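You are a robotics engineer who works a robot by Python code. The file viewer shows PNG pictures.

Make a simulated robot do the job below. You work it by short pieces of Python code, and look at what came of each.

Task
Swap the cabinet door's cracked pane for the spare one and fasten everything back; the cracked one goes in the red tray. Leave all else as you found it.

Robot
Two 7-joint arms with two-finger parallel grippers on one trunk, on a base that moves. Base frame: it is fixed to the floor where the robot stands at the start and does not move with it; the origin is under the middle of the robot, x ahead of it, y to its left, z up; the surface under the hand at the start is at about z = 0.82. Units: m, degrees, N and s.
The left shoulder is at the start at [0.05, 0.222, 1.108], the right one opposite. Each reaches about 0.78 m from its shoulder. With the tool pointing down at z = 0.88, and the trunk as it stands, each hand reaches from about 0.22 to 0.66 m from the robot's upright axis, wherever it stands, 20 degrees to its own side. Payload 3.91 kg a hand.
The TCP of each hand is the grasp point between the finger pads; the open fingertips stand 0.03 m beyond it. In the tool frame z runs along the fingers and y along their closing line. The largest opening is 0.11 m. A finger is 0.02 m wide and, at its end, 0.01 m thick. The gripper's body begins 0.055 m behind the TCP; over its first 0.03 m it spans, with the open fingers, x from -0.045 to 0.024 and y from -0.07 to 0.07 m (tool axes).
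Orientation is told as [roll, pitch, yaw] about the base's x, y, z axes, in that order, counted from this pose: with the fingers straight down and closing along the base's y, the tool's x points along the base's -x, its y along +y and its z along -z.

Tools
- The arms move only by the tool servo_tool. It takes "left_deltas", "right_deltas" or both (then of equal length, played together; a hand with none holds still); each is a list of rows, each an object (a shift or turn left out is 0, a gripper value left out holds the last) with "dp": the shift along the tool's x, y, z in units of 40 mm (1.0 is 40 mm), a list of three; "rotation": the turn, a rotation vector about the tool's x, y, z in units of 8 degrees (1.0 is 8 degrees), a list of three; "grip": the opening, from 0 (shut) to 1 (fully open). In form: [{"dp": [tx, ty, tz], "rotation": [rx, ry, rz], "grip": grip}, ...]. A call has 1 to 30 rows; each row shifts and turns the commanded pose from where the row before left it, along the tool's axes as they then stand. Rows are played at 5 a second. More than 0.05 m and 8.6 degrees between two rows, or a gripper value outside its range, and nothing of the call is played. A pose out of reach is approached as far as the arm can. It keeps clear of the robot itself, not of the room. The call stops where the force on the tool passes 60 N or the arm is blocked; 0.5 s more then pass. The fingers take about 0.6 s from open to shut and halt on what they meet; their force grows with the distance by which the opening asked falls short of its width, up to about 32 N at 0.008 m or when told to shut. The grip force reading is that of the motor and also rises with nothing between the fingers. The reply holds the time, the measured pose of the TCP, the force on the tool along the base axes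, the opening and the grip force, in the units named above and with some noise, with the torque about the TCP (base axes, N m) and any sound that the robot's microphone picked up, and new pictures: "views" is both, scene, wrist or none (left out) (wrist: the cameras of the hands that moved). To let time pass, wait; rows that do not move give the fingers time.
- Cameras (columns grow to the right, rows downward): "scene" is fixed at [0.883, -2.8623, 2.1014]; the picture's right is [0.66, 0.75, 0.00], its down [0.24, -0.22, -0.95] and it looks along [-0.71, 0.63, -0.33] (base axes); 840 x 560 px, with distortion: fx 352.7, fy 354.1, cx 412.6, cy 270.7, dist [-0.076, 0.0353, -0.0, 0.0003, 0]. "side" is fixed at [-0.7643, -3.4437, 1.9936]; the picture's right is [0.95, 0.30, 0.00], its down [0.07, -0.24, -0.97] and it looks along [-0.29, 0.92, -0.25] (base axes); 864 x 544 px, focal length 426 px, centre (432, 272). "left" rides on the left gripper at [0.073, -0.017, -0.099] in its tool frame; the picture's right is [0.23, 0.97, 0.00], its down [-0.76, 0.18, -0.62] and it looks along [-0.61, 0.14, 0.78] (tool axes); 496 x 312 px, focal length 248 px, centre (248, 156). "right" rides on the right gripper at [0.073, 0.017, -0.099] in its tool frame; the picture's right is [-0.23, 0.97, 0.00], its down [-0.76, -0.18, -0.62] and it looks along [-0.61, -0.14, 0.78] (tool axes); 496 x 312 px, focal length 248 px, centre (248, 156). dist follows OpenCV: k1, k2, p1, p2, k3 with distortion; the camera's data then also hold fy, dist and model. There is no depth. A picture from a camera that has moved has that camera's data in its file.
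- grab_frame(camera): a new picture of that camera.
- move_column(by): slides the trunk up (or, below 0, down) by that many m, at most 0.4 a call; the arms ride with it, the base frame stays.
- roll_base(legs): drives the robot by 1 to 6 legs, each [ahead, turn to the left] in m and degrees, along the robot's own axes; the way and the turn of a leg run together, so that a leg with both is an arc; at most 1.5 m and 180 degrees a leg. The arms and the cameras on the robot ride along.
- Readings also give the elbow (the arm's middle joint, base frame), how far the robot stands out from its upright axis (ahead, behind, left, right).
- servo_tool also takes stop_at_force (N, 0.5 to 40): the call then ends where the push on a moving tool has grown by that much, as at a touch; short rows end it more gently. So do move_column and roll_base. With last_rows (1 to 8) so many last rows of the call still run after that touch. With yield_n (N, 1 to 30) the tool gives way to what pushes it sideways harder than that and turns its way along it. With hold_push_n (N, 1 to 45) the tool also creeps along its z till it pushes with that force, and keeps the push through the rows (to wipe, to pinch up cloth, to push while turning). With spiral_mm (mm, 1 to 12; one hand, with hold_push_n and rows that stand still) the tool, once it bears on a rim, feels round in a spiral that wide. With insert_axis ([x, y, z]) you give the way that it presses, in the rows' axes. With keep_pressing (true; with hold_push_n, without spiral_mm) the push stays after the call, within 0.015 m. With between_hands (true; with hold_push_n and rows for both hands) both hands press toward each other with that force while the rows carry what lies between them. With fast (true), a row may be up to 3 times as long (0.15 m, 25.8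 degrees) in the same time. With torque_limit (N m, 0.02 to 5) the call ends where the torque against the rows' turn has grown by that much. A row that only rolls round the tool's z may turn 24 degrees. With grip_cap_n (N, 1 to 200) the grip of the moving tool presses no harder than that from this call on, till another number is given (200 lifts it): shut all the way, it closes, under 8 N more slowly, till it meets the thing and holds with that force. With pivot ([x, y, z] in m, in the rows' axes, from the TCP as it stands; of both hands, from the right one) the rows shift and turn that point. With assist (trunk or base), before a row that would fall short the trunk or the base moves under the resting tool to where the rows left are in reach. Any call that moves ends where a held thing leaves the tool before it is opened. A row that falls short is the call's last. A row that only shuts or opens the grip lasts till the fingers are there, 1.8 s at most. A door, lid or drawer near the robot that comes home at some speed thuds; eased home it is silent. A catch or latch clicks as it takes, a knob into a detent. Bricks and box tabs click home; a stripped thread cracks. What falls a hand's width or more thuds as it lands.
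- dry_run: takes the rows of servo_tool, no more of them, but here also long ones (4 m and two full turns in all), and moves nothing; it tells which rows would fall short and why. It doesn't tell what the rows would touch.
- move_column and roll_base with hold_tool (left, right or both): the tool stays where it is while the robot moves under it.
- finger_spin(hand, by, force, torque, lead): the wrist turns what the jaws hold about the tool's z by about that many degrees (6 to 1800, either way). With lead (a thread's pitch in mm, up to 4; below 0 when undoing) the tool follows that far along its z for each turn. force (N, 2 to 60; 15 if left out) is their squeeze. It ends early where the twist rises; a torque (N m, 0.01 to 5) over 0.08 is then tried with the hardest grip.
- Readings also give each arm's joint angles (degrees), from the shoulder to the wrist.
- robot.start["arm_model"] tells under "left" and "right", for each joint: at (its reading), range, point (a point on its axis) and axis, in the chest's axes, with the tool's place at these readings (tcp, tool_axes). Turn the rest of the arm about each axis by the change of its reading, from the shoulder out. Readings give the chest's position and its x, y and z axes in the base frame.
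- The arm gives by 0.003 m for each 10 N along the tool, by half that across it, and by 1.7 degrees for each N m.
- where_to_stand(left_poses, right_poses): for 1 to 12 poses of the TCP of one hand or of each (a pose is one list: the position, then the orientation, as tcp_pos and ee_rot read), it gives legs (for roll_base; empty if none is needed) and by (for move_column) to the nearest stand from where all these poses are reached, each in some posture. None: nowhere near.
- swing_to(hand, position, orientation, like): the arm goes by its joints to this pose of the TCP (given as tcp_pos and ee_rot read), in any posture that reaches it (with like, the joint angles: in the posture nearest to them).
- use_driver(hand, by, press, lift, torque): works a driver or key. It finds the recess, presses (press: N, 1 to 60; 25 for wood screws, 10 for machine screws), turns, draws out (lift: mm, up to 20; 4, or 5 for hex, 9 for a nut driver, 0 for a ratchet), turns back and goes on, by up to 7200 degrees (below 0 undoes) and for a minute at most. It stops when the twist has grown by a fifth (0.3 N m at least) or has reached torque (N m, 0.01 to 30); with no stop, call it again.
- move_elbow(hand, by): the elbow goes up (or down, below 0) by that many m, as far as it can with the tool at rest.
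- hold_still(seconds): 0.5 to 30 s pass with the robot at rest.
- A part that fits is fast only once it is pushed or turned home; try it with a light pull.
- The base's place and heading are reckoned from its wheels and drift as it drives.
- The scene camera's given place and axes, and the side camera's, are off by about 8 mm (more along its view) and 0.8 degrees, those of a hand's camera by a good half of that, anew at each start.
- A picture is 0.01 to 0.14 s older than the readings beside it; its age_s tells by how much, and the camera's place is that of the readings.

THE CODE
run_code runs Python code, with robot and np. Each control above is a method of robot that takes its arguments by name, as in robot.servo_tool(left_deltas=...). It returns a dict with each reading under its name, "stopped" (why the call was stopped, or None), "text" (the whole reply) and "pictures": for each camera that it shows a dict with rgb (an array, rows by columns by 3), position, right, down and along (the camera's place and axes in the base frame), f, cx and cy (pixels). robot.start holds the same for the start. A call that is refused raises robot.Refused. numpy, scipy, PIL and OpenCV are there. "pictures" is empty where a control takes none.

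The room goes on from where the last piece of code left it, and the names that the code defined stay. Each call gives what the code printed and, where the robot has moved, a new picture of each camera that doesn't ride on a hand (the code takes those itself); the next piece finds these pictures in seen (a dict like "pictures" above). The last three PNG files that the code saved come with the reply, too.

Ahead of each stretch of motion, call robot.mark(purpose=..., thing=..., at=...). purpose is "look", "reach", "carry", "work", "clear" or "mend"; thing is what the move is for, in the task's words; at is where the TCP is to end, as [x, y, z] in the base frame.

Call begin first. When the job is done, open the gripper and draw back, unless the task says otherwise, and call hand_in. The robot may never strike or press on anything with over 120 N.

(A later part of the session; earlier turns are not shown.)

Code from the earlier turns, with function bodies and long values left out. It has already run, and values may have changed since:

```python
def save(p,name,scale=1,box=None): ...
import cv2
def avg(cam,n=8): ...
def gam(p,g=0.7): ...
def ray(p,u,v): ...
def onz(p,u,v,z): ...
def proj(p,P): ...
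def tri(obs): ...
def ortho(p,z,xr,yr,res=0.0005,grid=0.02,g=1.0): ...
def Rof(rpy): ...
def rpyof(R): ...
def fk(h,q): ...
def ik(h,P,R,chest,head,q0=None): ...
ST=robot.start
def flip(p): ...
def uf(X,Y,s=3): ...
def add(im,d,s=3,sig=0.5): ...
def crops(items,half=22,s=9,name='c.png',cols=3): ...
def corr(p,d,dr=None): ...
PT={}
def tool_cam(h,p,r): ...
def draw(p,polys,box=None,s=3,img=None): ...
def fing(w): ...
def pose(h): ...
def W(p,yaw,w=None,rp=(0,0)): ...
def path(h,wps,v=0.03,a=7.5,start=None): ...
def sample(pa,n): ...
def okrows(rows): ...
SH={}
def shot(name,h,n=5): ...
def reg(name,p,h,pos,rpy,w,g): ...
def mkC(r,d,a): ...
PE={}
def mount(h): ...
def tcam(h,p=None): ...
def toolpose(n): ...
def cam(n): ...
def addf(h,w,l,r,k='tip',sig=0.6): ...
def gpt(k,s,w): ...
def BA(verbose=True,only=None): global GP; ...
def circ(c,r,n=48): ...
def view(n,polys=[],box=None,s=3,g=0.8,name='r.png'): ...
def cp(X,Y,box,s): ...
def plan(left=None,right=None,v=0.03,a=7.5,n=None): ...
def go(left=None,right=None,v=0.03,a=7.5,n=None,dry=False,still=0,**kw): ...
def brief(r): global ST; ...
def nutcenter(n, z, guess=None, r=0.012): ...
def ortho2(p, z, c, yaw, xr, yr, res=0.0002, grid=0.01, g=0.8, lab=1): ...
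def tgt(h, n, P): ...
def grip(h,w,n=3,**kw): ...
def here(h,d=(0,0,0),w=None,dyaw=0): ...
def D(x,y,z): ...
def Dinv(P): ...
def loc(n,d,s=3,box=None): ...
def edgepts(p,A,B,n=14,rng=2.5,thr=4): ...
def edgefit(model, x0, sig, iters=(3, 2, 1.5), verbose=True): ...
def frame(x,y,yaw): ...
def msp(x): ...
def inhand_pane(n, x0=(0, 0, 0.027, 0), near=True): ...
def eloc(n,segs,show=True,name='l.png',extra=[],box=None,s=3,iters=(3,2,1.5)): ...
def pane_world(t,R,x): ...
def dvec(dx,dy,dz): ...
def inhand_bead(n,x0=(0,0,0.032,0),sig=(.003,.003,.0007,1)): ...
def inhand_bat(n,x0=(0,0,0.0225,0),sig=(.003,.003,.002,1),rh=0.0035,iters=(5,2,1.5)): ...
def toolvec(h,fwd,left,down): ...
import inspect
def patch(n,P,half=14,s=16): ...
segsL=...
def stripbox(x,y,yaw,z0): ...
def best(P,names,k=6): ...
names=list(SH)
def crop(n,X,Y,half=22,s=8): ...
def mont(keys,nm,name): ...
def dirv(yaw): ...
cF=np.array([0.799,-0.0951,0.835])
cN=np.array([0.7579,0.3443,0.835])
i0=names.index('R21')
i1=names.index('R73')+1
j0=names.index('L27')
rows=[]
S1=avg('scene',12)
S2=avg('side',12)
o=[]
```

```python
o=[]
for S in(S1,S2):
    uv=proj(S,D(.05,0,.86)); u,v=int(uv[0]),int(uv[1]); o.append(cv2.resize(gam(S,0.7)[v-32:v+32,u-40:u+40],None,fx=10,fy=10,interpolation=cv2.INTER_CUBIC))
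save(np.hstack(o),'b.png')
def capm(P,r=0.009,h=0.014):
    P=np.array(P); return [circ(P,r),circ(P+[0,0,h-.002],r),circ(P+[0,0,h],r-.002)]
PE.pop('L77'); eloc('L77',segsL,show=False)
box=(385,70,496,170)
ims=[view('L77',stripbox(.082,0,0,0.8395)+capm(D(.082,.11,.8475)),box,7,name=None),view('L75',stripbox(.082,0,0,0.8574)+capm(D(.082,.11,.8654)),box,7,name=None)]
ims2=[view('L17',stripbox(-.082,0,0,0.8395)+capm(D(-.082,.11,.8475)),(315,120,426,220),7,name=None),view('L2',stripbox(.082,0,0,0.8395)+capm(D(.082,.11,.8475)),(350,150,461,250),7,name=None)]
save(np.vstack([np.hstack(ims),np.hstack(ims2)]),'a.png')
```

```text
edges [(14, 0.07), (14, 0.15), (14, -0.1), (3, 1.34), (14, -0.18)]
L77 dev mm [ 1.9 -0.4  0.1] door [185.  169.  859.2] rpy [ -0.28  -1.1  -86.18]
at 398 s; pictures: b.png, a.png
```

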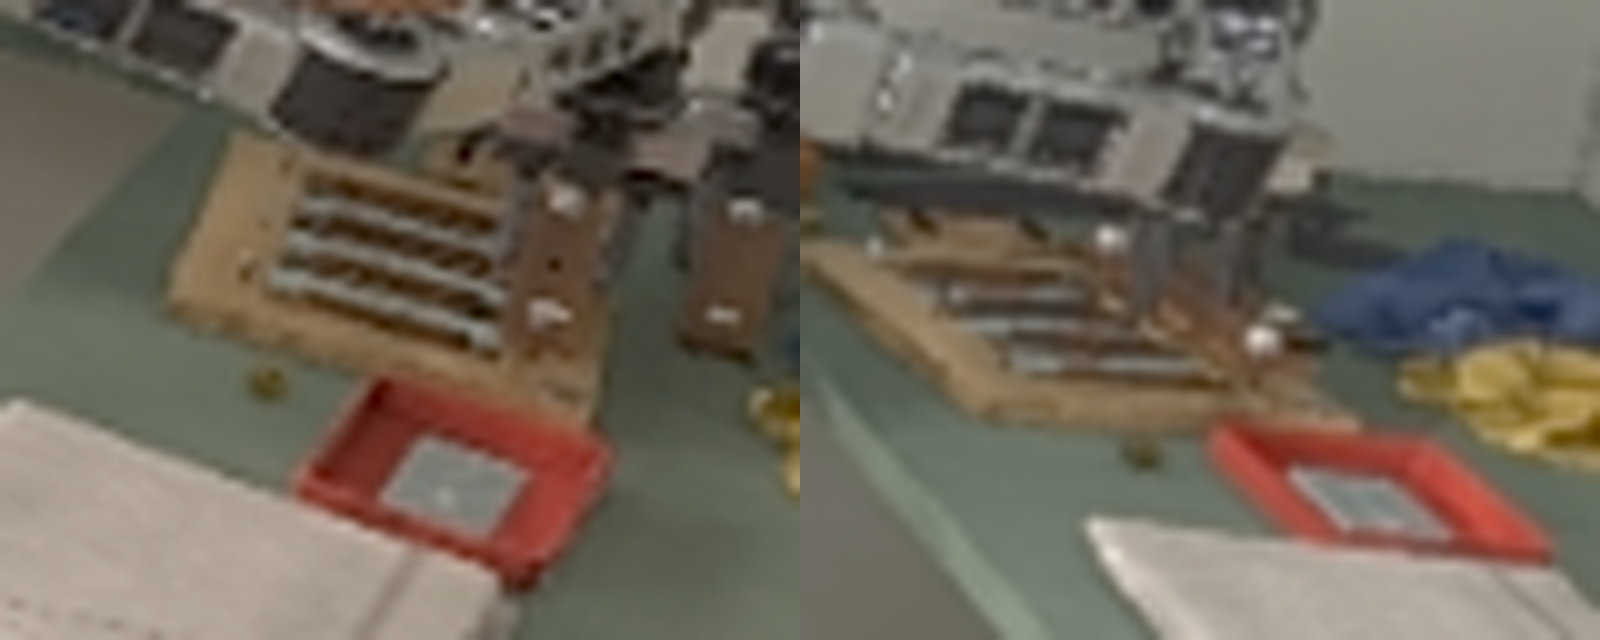

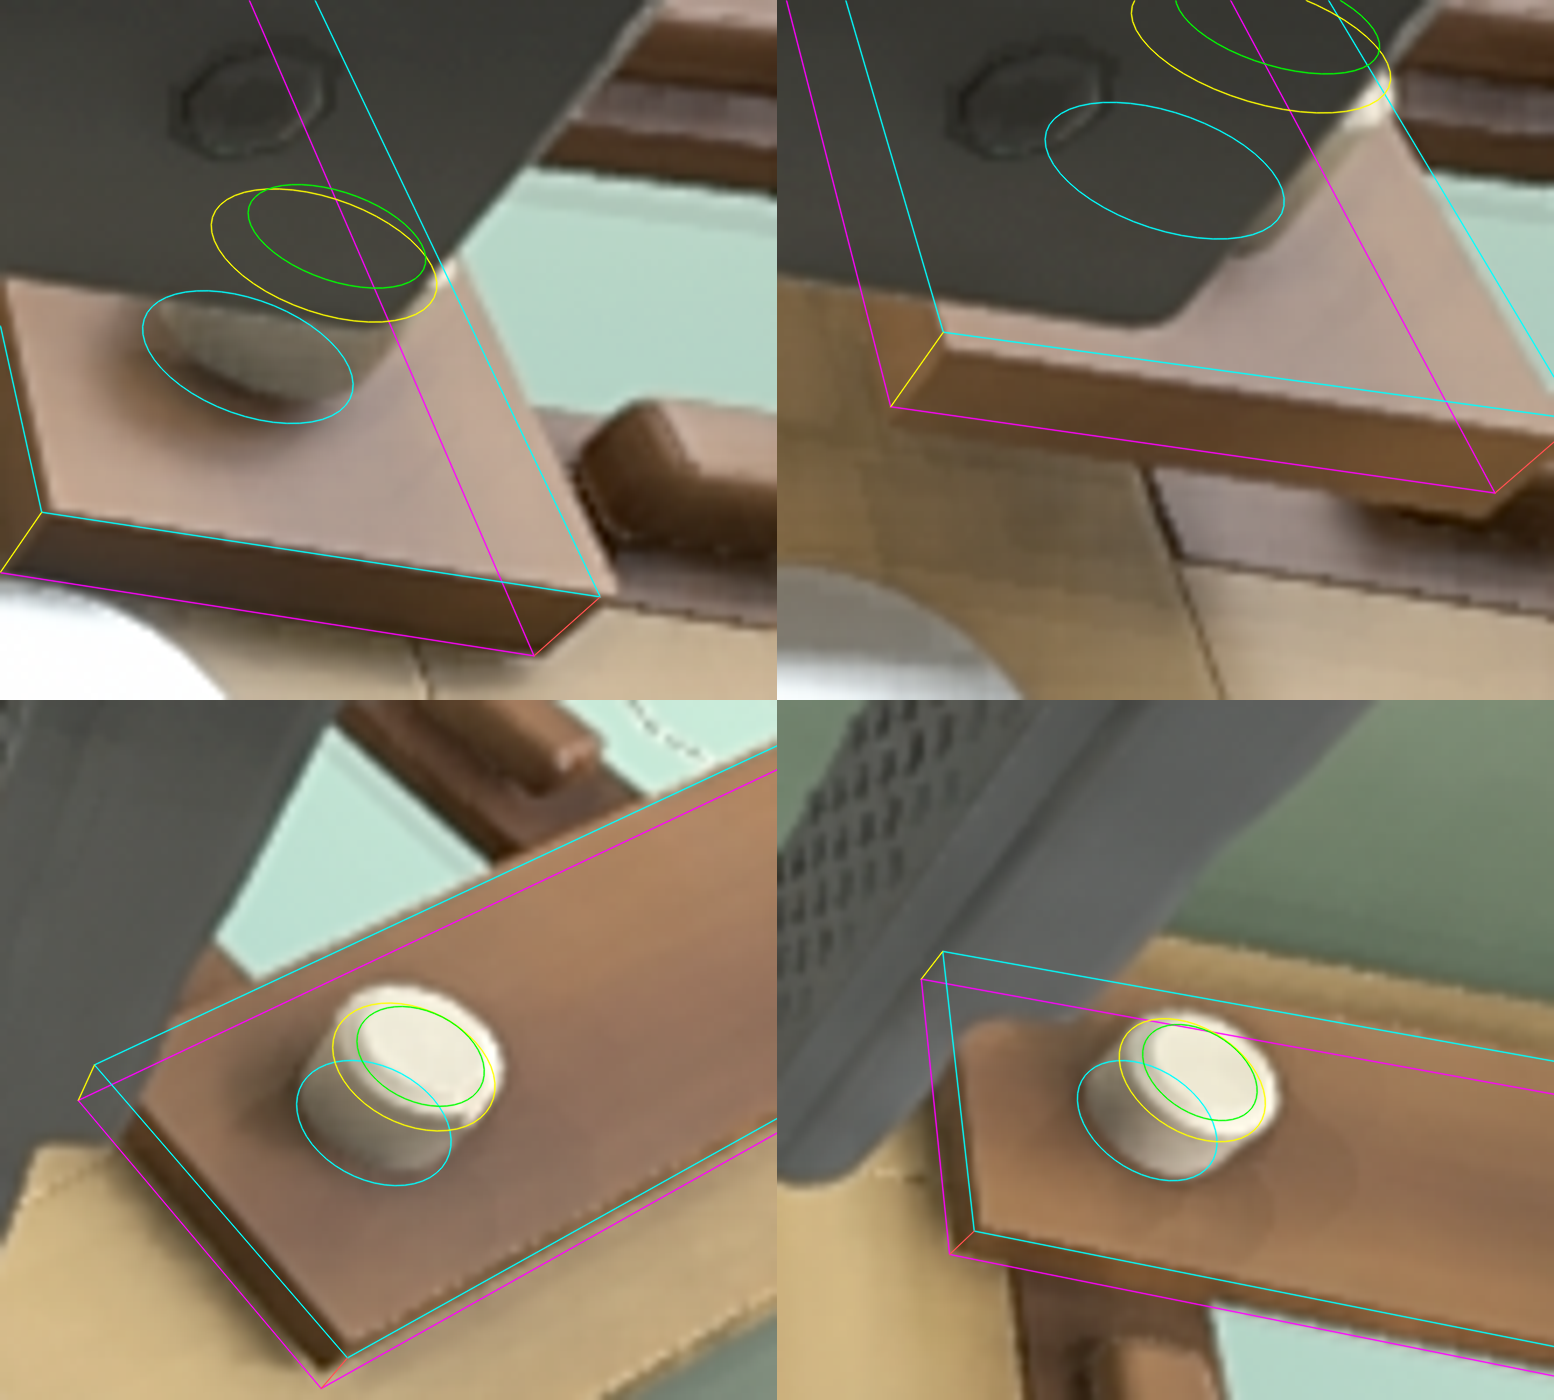

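```python
robot.mark(purpose='carry',thing='far retaining strip onto its stud and pins',at=list(map(float,D(.082,0.0008,0.870))))
r=go(right=[here('right',dvec(-0.2,0,-23.5))],v=0.002,stop_at_force=4)
shot('R81','right'); shot('L81','left'); eloc('L81',segsL[:3]+segsL[4:],show=False)
ims=[view('L81',stripbox(.082,0,0,0.8395)+capm(D(.082,.11,.8475)),box,7,name=None),view('R81',[],(225,140,281,190),14,name=None)]
save(np.hstack(ims),'a.png')
```

```text
t=401.2 stopped=stopped in row 13 (right hand): the force on the tool changed by as much as was asked; the commanded pose now lies on the row's line, as far along as the tool got chest=[0.1986, 0.1061, 1.1088]
 right p=[0.6736, 0.1681, 0.8702] rot=[0.1, 0.0, -84.3] F=[-0.8, 0.8, -0.3] T=[-0.03, -0.01, -0.04] w=0.0434 gf=31.4 q=[  78.    6.  -82.   73. -103.   92.  -25.]
right joints allow a turn about the tool's z of: [210.0, -140.0] | stopped in row 13 (right hand): the force on the tool changed by as much as was asked; the commanded pose now lies on the row's line, as far along as the tool got
R81 cam in tool [ 0.0715  0.0178 -0.097 ]
L81 cam in tool [ 0.0725 -0.0196 -0.1004]
edges [(14, 0.05), (14, 0.12), (14, -0.03), (14, -0.15)]
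L81 dev mm [1.3 0.1 0.9] door [185.8 169.  858. ] rpy [ -0.4   -1.06 -86.18]
at 401 s; pictures: scene, side, a.png
```

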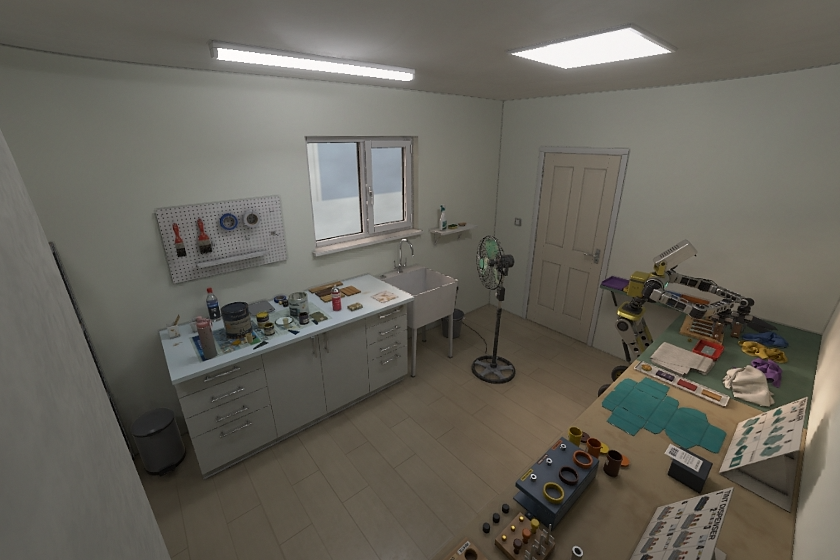

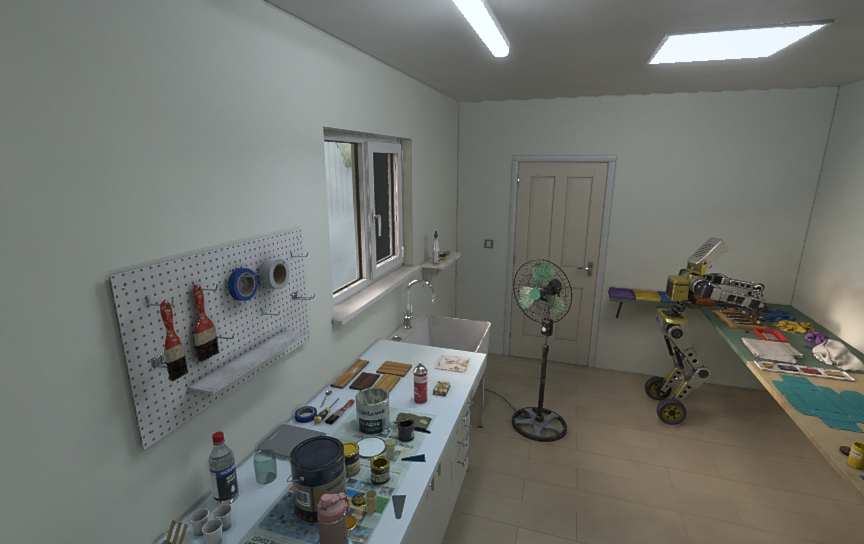

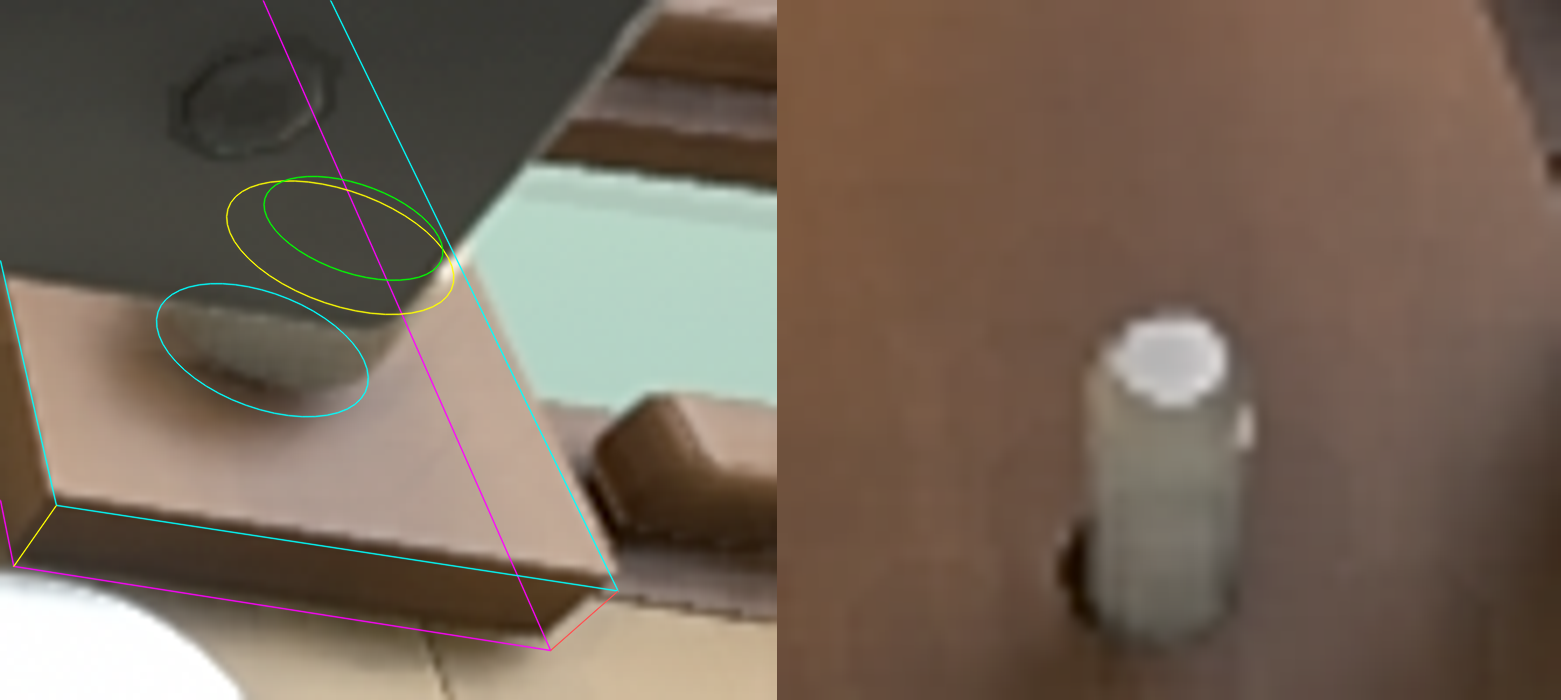

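```python
robot.mark(purpose='clear',thing='far retaining strip',at=list(map(float,D(.082,0,0.905))))
grip('right',0.053,n=1)
kFR=D(.082,-.11,0.912)
robot.mark(purpose='reach',thing='right push-on cap of the far strip',at=list(map(float,kFR)))
p=np.array(ST['right_tcp_pos'])
wp=[here('right',[0,0,0.022],w=0.053),W(p+dvec(0,-12,45),-81,0.05),W(D(.082,-.085,0.923),-58,0.004),W(kFR,-50,0.0)]
go(right=wp,v=0.022,dry=True)
r=go(right=wp,v=0.022)
shot('R82','right'); view('R82',capm(D(.082,-.11,.8475))+stripbox(.082,0,0,0.8395),name='a.png');
```

```text
t=401.7 stopped=None chest=[0.1986, 0.1061, 1.1089]
 right p=[0.6736, 0.168, 0.8702] rot=[0.1, 0.0, -84.3] F=[0.6, -0.3, 0.2] T=[0.0, -0.02, -0.01] w=0.0524 gf=0.1 q=[  78.    6.  -82.   73. -103.   92.  -25.]
right joints allow a turn about the tool's z of: [210.0, -140.0]
8 every row is in reach
t=403.8 stopped=None chest=[0.1986, 0.1061, 1.1089]
 right p=[0.6839, 0.0568, 0.9139] rot=[0.1, 0.0, -50.1] F=[-0.1, -0.3, 1.0] T=[0.02, 0.0, -0.03] w=0.0 gf=23.9 q=[ 82.  25. -80.  88. -98.  96. -64.]
right joints allow a turn about the tool's z of: [240.0, -100.0]
R82 cam in tool [ 0.0701  0.018  -0.0959]
at 404 s; pictures: scene, side, a.png
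```

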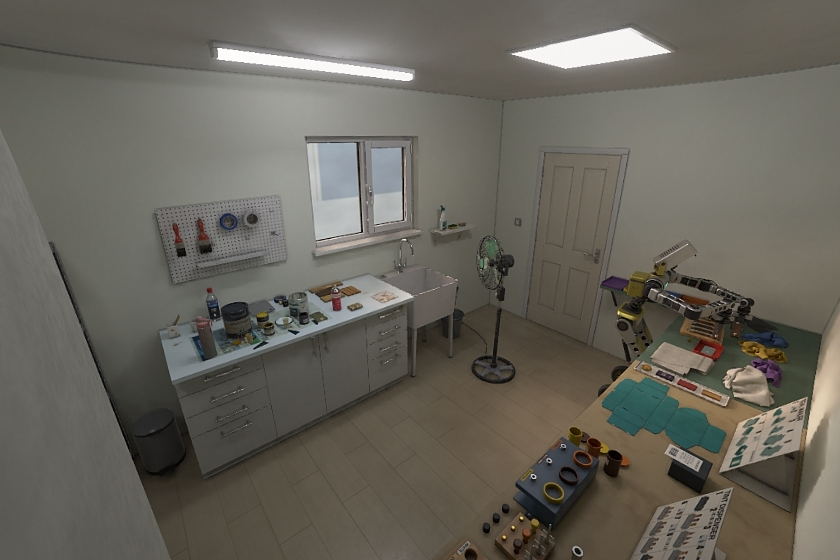

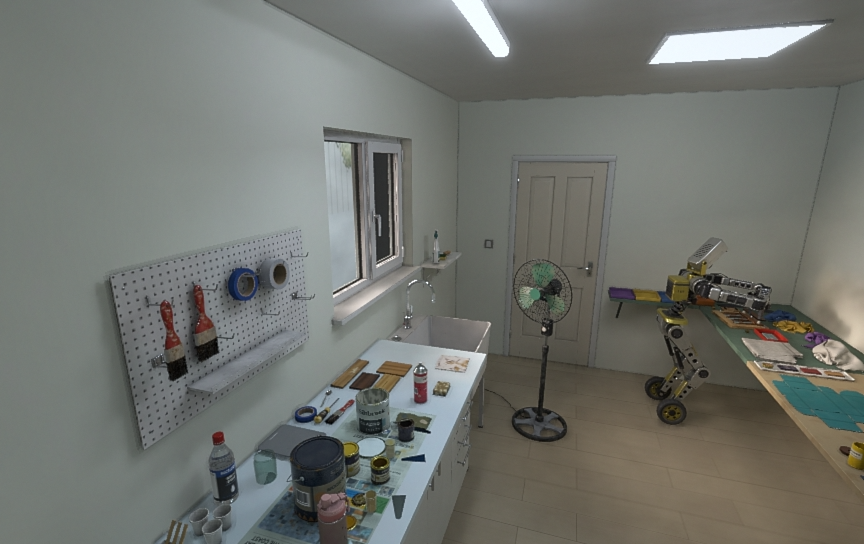

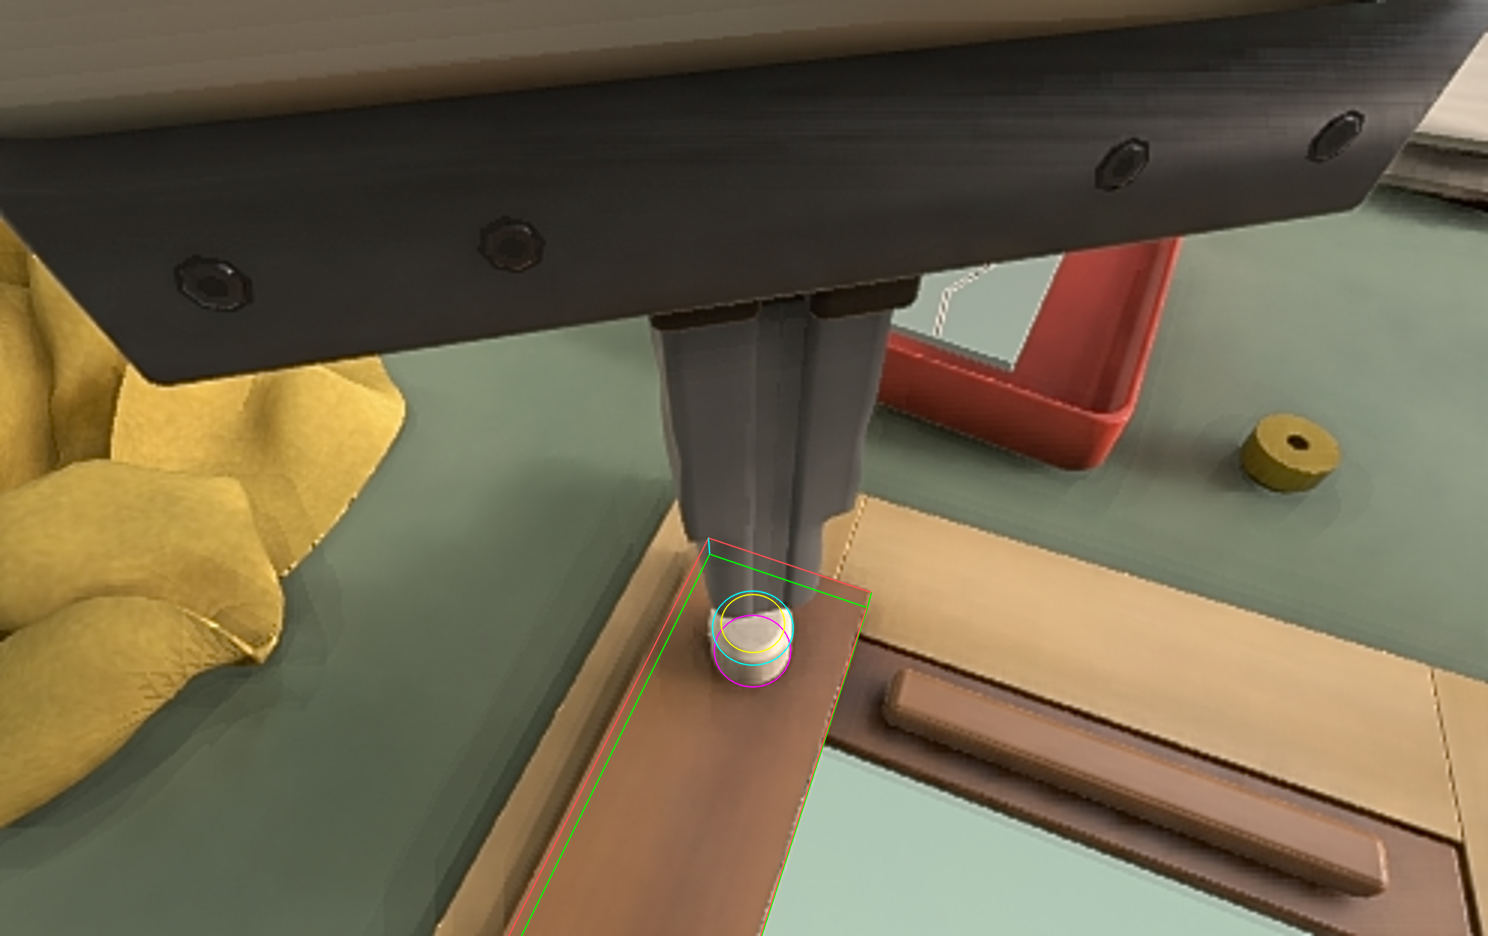

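```python
robot.mark(purpose='work',thing='press right push-on cap of the far strip home',at=list(map(float,D(.082,-.11,0.891))))
r=go(right=[here('right',[0,0,-0.026])],v=0.003,stop_at_force=2.5)
shot('R83','right')
r=robot.servo_tool(right_deltas=[dict(dp=[0,0,0.0015/0.04])]*12+[dict(dp=[0,0,0])]*1,stop_at_force=22); brief(r)
shot('R84','right')
save(np.hstack([view(n,capm(D(.082,-.11,.8475)),(215,170,295,240),9,name=None) for n in('R83','R84')]),'a.png')
```

```text
t=405.9 stopped=stopped in row 8 (right hand): the force on the tool changed by as much as was asked; the commanded pose now lies on the row's line, as far along as the tool got chest=[0.1985, 0.1061, 1.1088]
 right p=[0.6838, 0.0577, 0.8952] rot=[0.0, 0.0, -50.1] F=[0.2, -0.7, 2.0] T=[-0.02, -0.06, 0.0] w=0.0 gf=24.3 q=[ 80.  25. -81.  87. -99.  94. -64.]
right joints allow a turn about the tool's z of: [240.0, -100.0] | stopped in row 8 (right hand): the force on the tool changed by as much as was asked; the commanded pose now lies on the row's line, as far along as the tool got
R83 cam in tool [ 0.0717  0.0177 -0.0976]
t=408.6 stopped=stopped in row 11 (right hand): the force on the tool changed by as much as was asked; the commanded pose now lies on the row's line, as far along as the tool got chest=[0.1984, 0.1061, 1.1086]
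 right p=[0.6848, 0.0579, 0.8934] rot=[0.1, -0.1, -50.0] F=[0.3, -1.3, 2.9] T=[-0.02, 0.01, 0.02] w=0.0 gf=24.1 q=[ 80.  25. -81.  87. -99.  94. -64.]
right joints allow a turn about the tool's z of: [240.0, -100.0] | heard: snap | stopped in row 11 (right hand): the force on the tool changed by as much as was asked; the commanded pose now lies on the row's line, as far along as the tool got
R84 cam in tool [ 0.0709  0.0161 -0.0978]
at 409 s; pictures: scene, side, a.png
```

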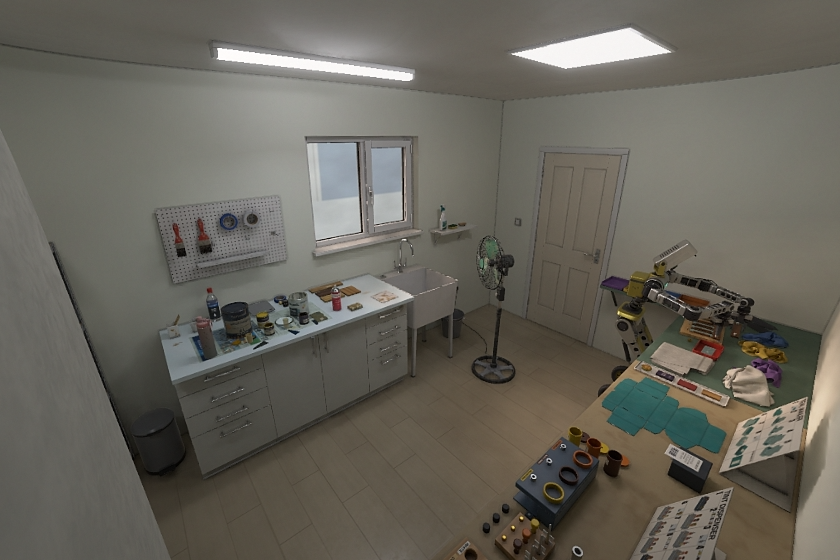

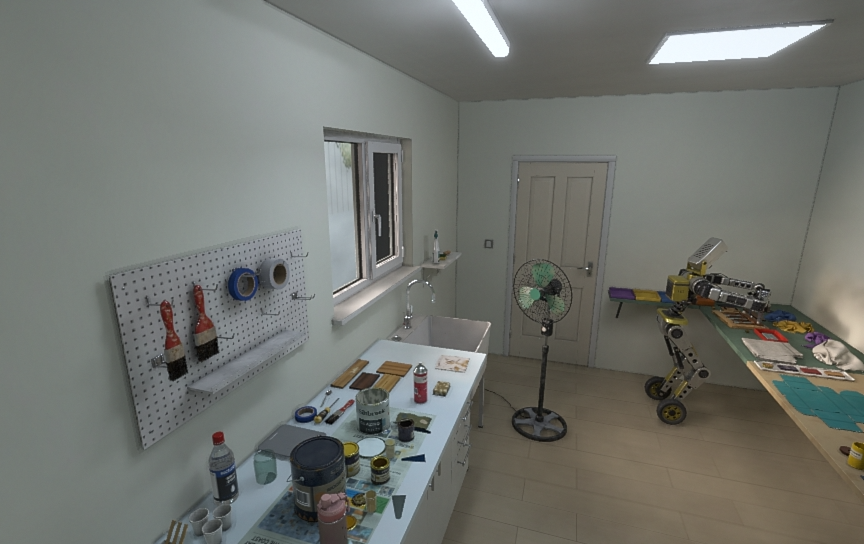

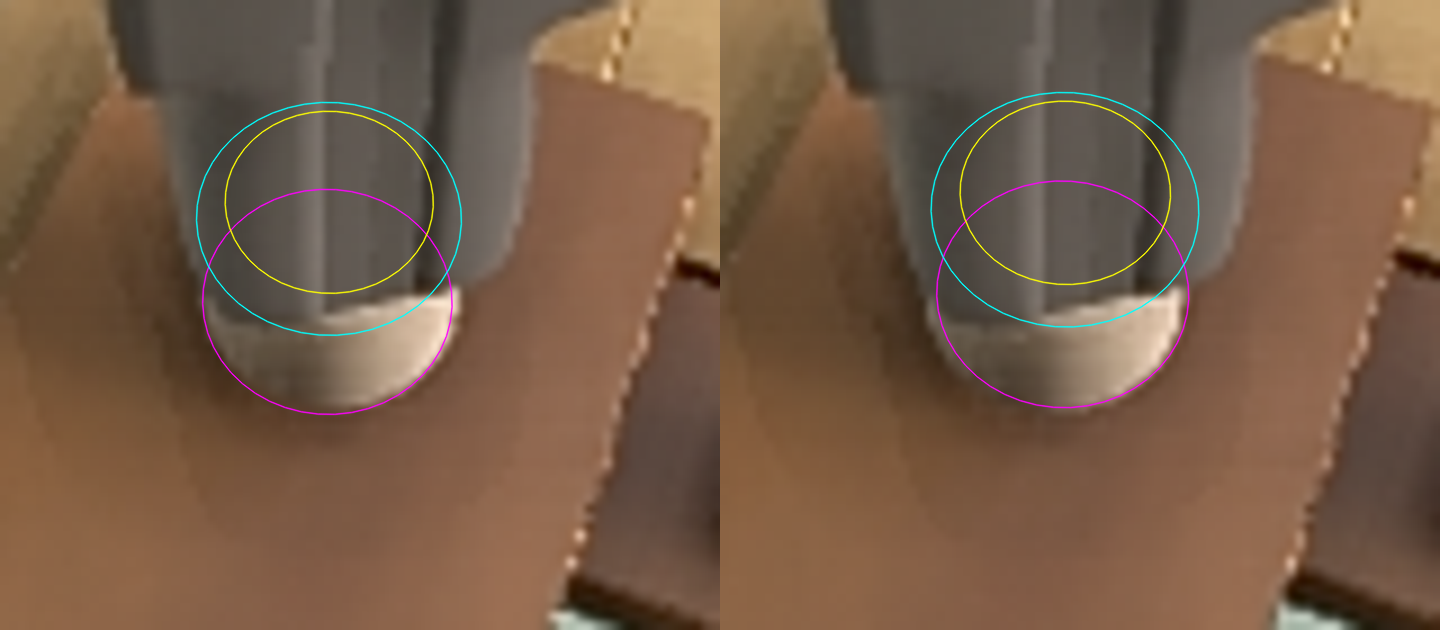

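```python
shot('L84','left')
x,im=inhand_bat('L84',x0=(0,0,0.029,0)); save(im,'a.png')
view('L84',name='b.png');
```

```text
L84 cam in tool [ 0.0725 -0.0197 -0.1004]
L84 strip in hand: fwd,left,depth mm [-0.84 -0.78 29.33] yaw -0.43
at 409 s; pictures: a.png, b.png
```

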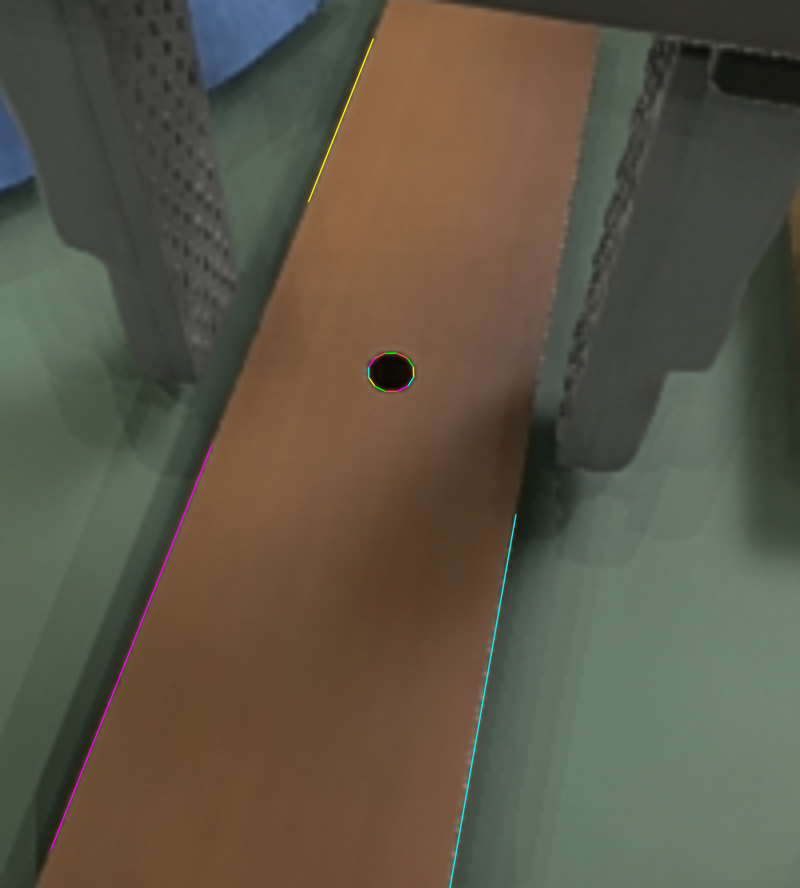

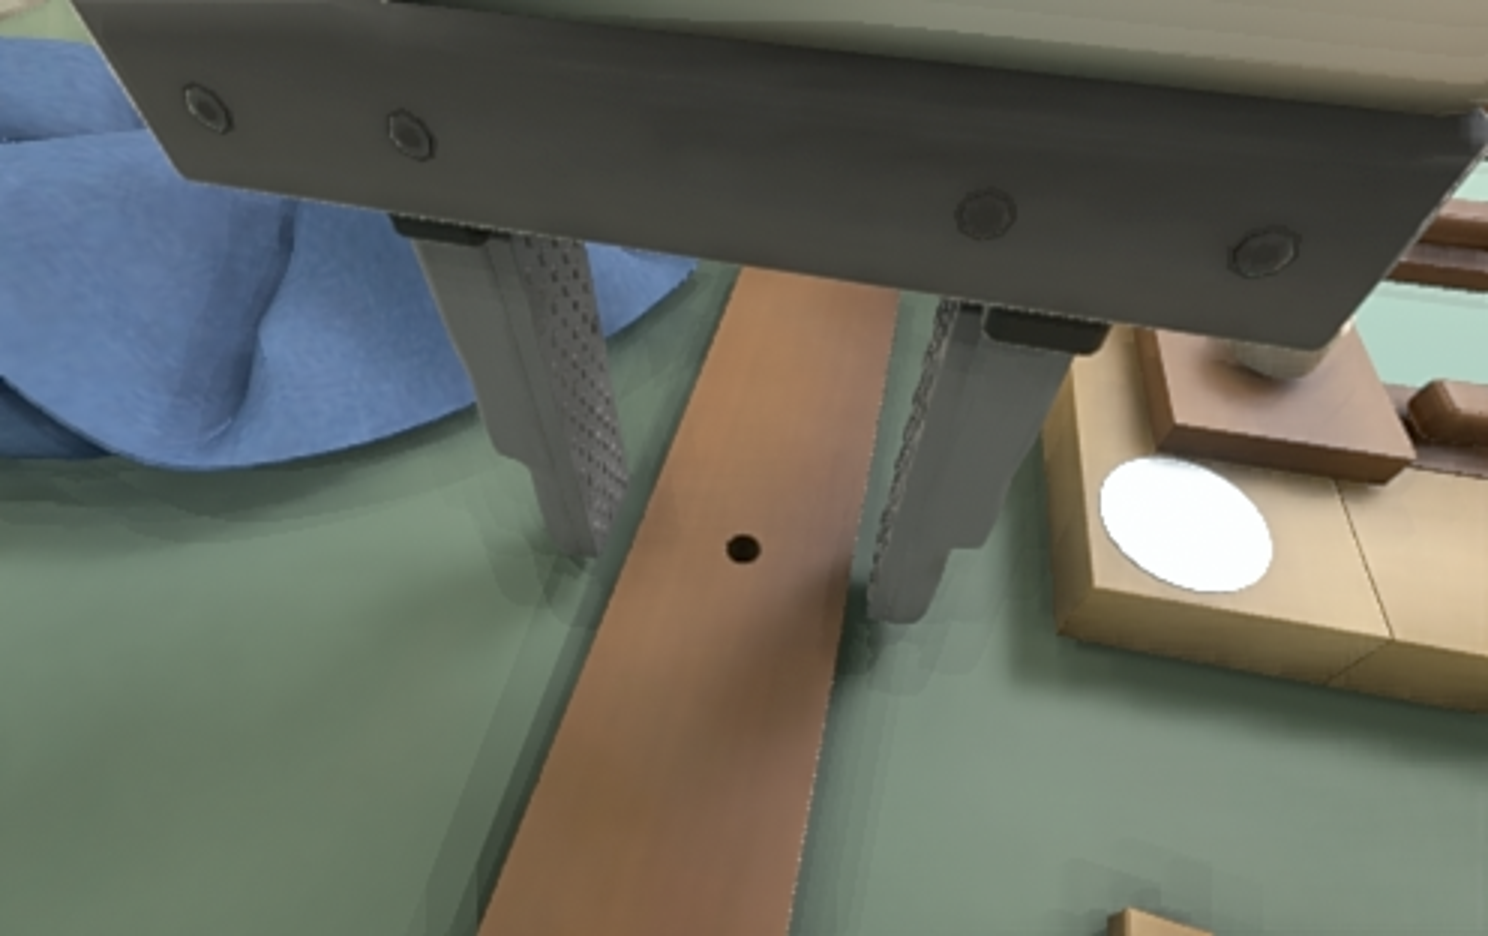

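```python
robot.mark(purpose='reach',thing='near retaining strip',at=[0.758,0.345,0.852])
dl=toolvec('left',-0.9,-0.75,0)
wr=[here('right',[0,0,0.015]),W([0.66,0.035,0.93],-38),W([0.535,-0.05,0.935],22)]
wl=[here('left',dl+[0,0,-0.0063])]
go(left=wl,right=wr,v=0.025,dry=True)
r=go(left=wl,right=wr,v=0.025)
shot('L85','left'); x,im=inhand_bat('L85',x0=(0,0,0.0228,0)); save(im,'a.png')
shot('R85','right'); view('R85',stripbox(-.082,0,0,0.8395)+[circ(PT['pNR'],0.003)],name='b.png');
```

```text
13 every row is in reach
t=411.7 stopped=None chest=[0.1986, 0.1061, 1.1089]
 left p=[0.7573, 0.3462, 0.8527] rot=[-0.3, 0.1, -86.4] F=[-0.7, 0.2, -1.3] T=[0.0, -0.01, 0.02] w=0.0522 gf=0.1 q=[ 79.  25. -82.  58.  80. -88. -59.]
 right p=[0.5348, -0.052, 0.9343] rot=[0.1, 0.0, 22.0] F=[0.1, -0.6, 0.0] T=[0.01, -0.02, -0.01] w=0.0 gf=24.4 q=[  80.   55.  -76.  132.  -90.   98. -122.]
left joints allow a turn about the tool's z of: [110.0, -230.0] | right joints allow a turn about the tool's z of: [290.0, -50.0]
L85 cam in tool [ 0.0725 -0.0183 -0.0991]
L85 strip in hand: fwd,left,depth mm [ 0.27  0.1  23.47] yaw -0.47
R85 cam in tool [ 0.0721  0.0164 -0.0981]
at 412 s; pictures: scene, side, a.png, b.png
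```

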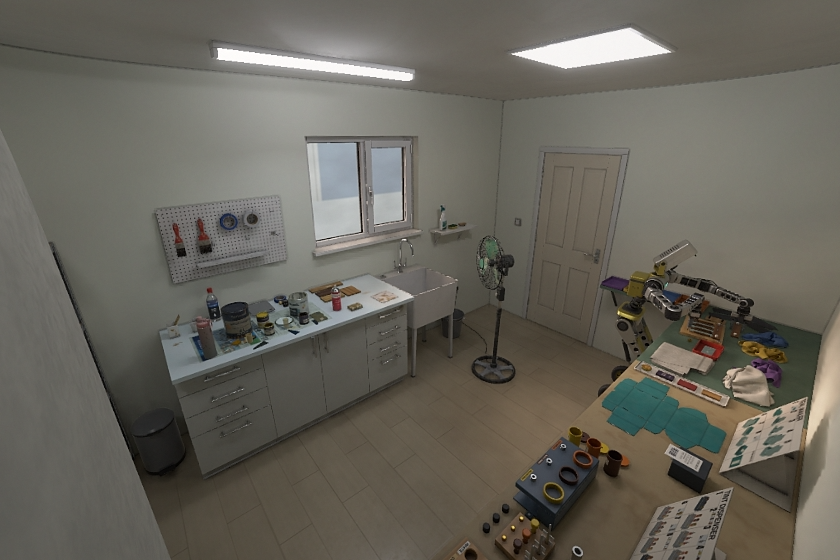

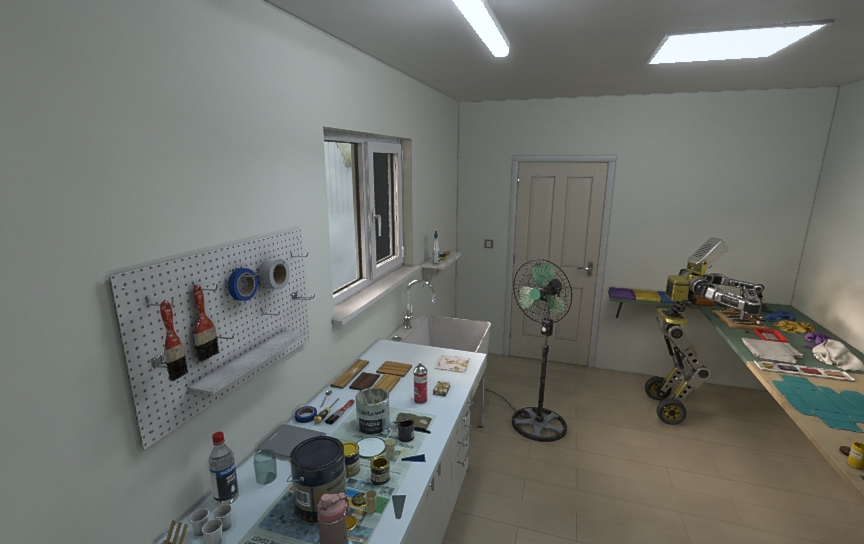

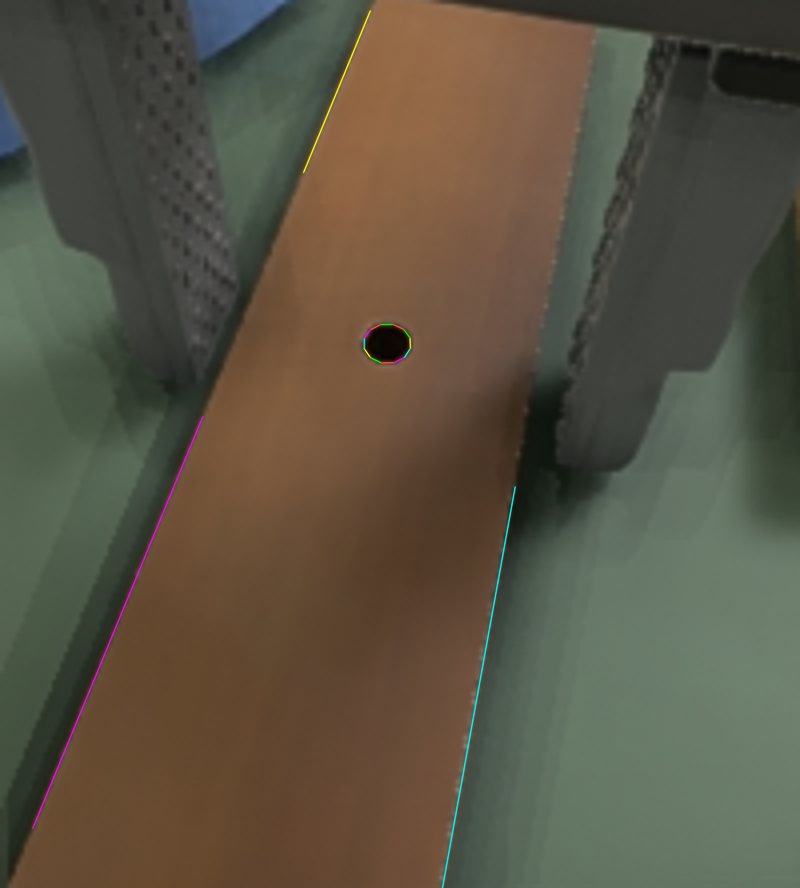

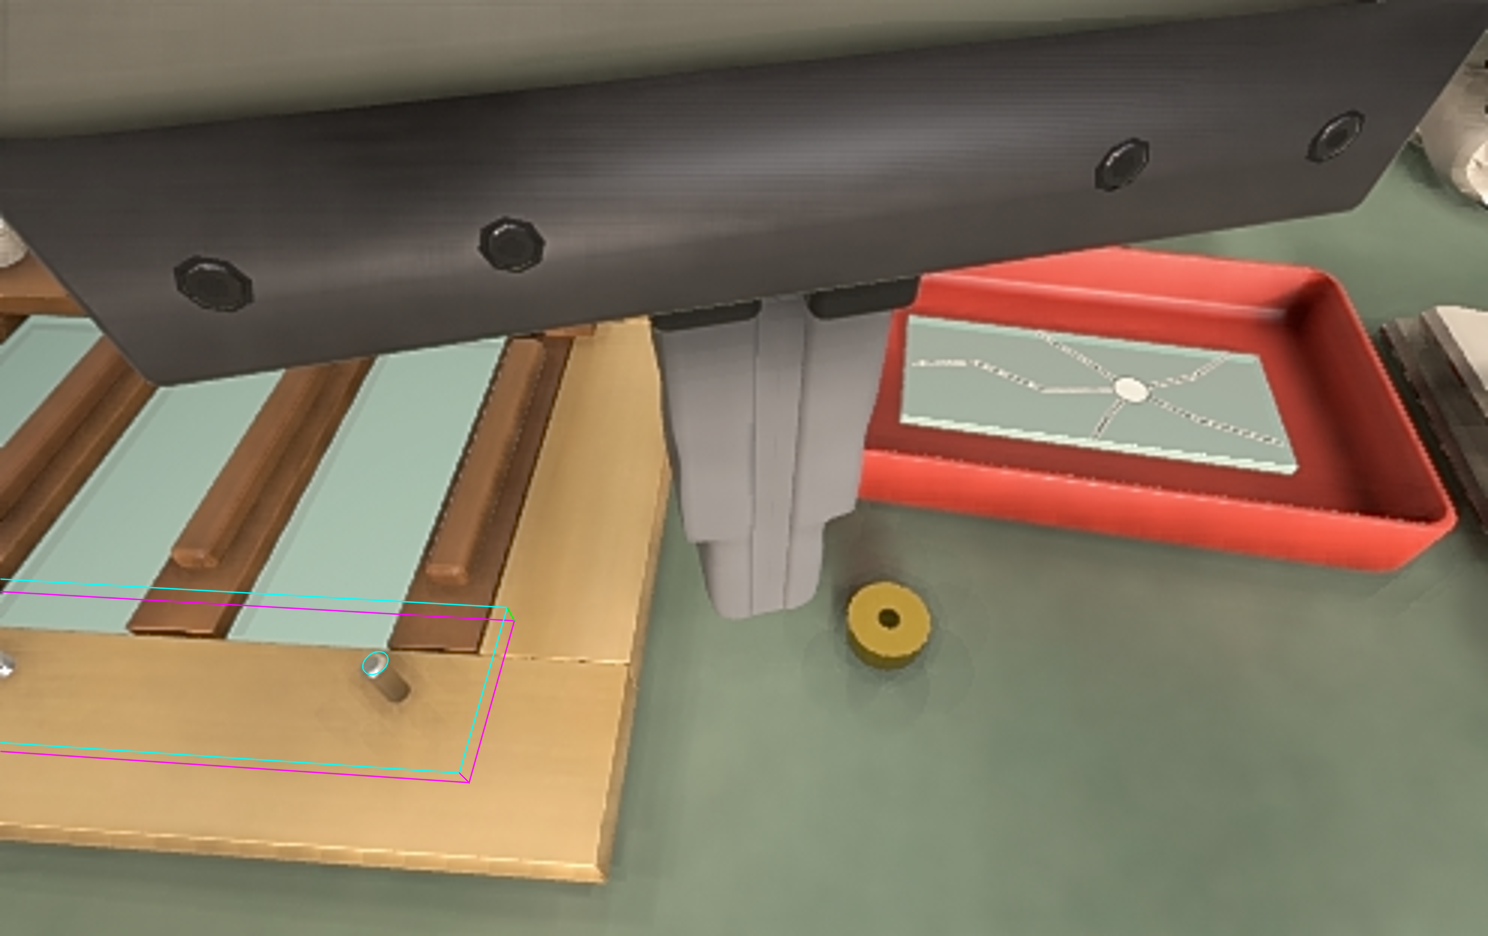

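```python
r=robot.servo_tool(left_deltas=[dict(dp=[0,0,1.2/40],grip=0.047/0.11),dict(grip=0.044/0.11),dict(grip=0.0),dict(dp=[0,0,0])]); brief(r)
shot('L86','left'); x,im=inhand_bat('L86',x0=(0,0,0.0225,0))
if ST['left_grasp_force']>25 and 0.042<ST['left_gripper_width']<0.045:
    T=D(-.082,0.0003,0.901)
    robot.mark(purpose='carry',thing='near retaining strip onto its stud and pins',at=list(map(float,T)))
    p=np.array(ST['left_tcp_pos'])
    wl=[W(p+[0,0,0.035],-86.3),W(p+[-0.02,-0.015,0.068],-86),W(T+[0.03,0.024,0.021],-84.2),W(T,-83.95)]
    go(left=wl,v=0.018,dry=True)
    r=go(left=wl,v=0.018)
    shot('L87','left'); x,im=inhand_bat('L87',x0=(0,0,0.0225,0)); shot('R87','right')
    view('L87',name='a.png'); view('R87',name='b.png')
```

```text
t=413.2 stopped=None chest=[0.1986, 0.1061, 1.1089]
 left p=[0.7573, 0.3449, 0.8519] rot=[-0.3, 0.2, -86.4] F=[-0.8, -0.1, -0.2] T=[0.0, 0.04, -0.01] w=0.0437 gf=31.7 q=[ 79.  25. -82.  58.  80. -88. -59.]
left joints allow a turn about the tool's z of: [110.0, -230.0]
L86 cam in tool [ 0.0737 -0.0193 -0.0997]
L86 strip in hand: fwd,left,depth mm [ 0.64 -0.29 22.32] yaw -0.25
22 every row is in reach
t=418.1 stopped=None chest=[0.1986, 0.1062, 1.1088]
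 left p=[0.5109, 0.1515, 0.8989] rot=[-0.1, -0.5, -84.2] F=[-0.3, -0.2, -0.8] T=[0.01, 0.01, 0.01] w=0.0437 gf=32.0 q=[ 78.  20. -83. 119.  82. -98.   8.]
left joints allow a turn about the tool's z of: [180.0, -160.0]
L87 cam in tool [ 0.071  -0.0185 -0.0993]
L87 strip in hand: fwd,left,depth mm [ 1.33 -0.14 23.26] yaw -0.31
R87 cam in tool [ 0.072   0.0164 -0.0981]
at 418 s; pictures: scene, side, a.png, b.png
```

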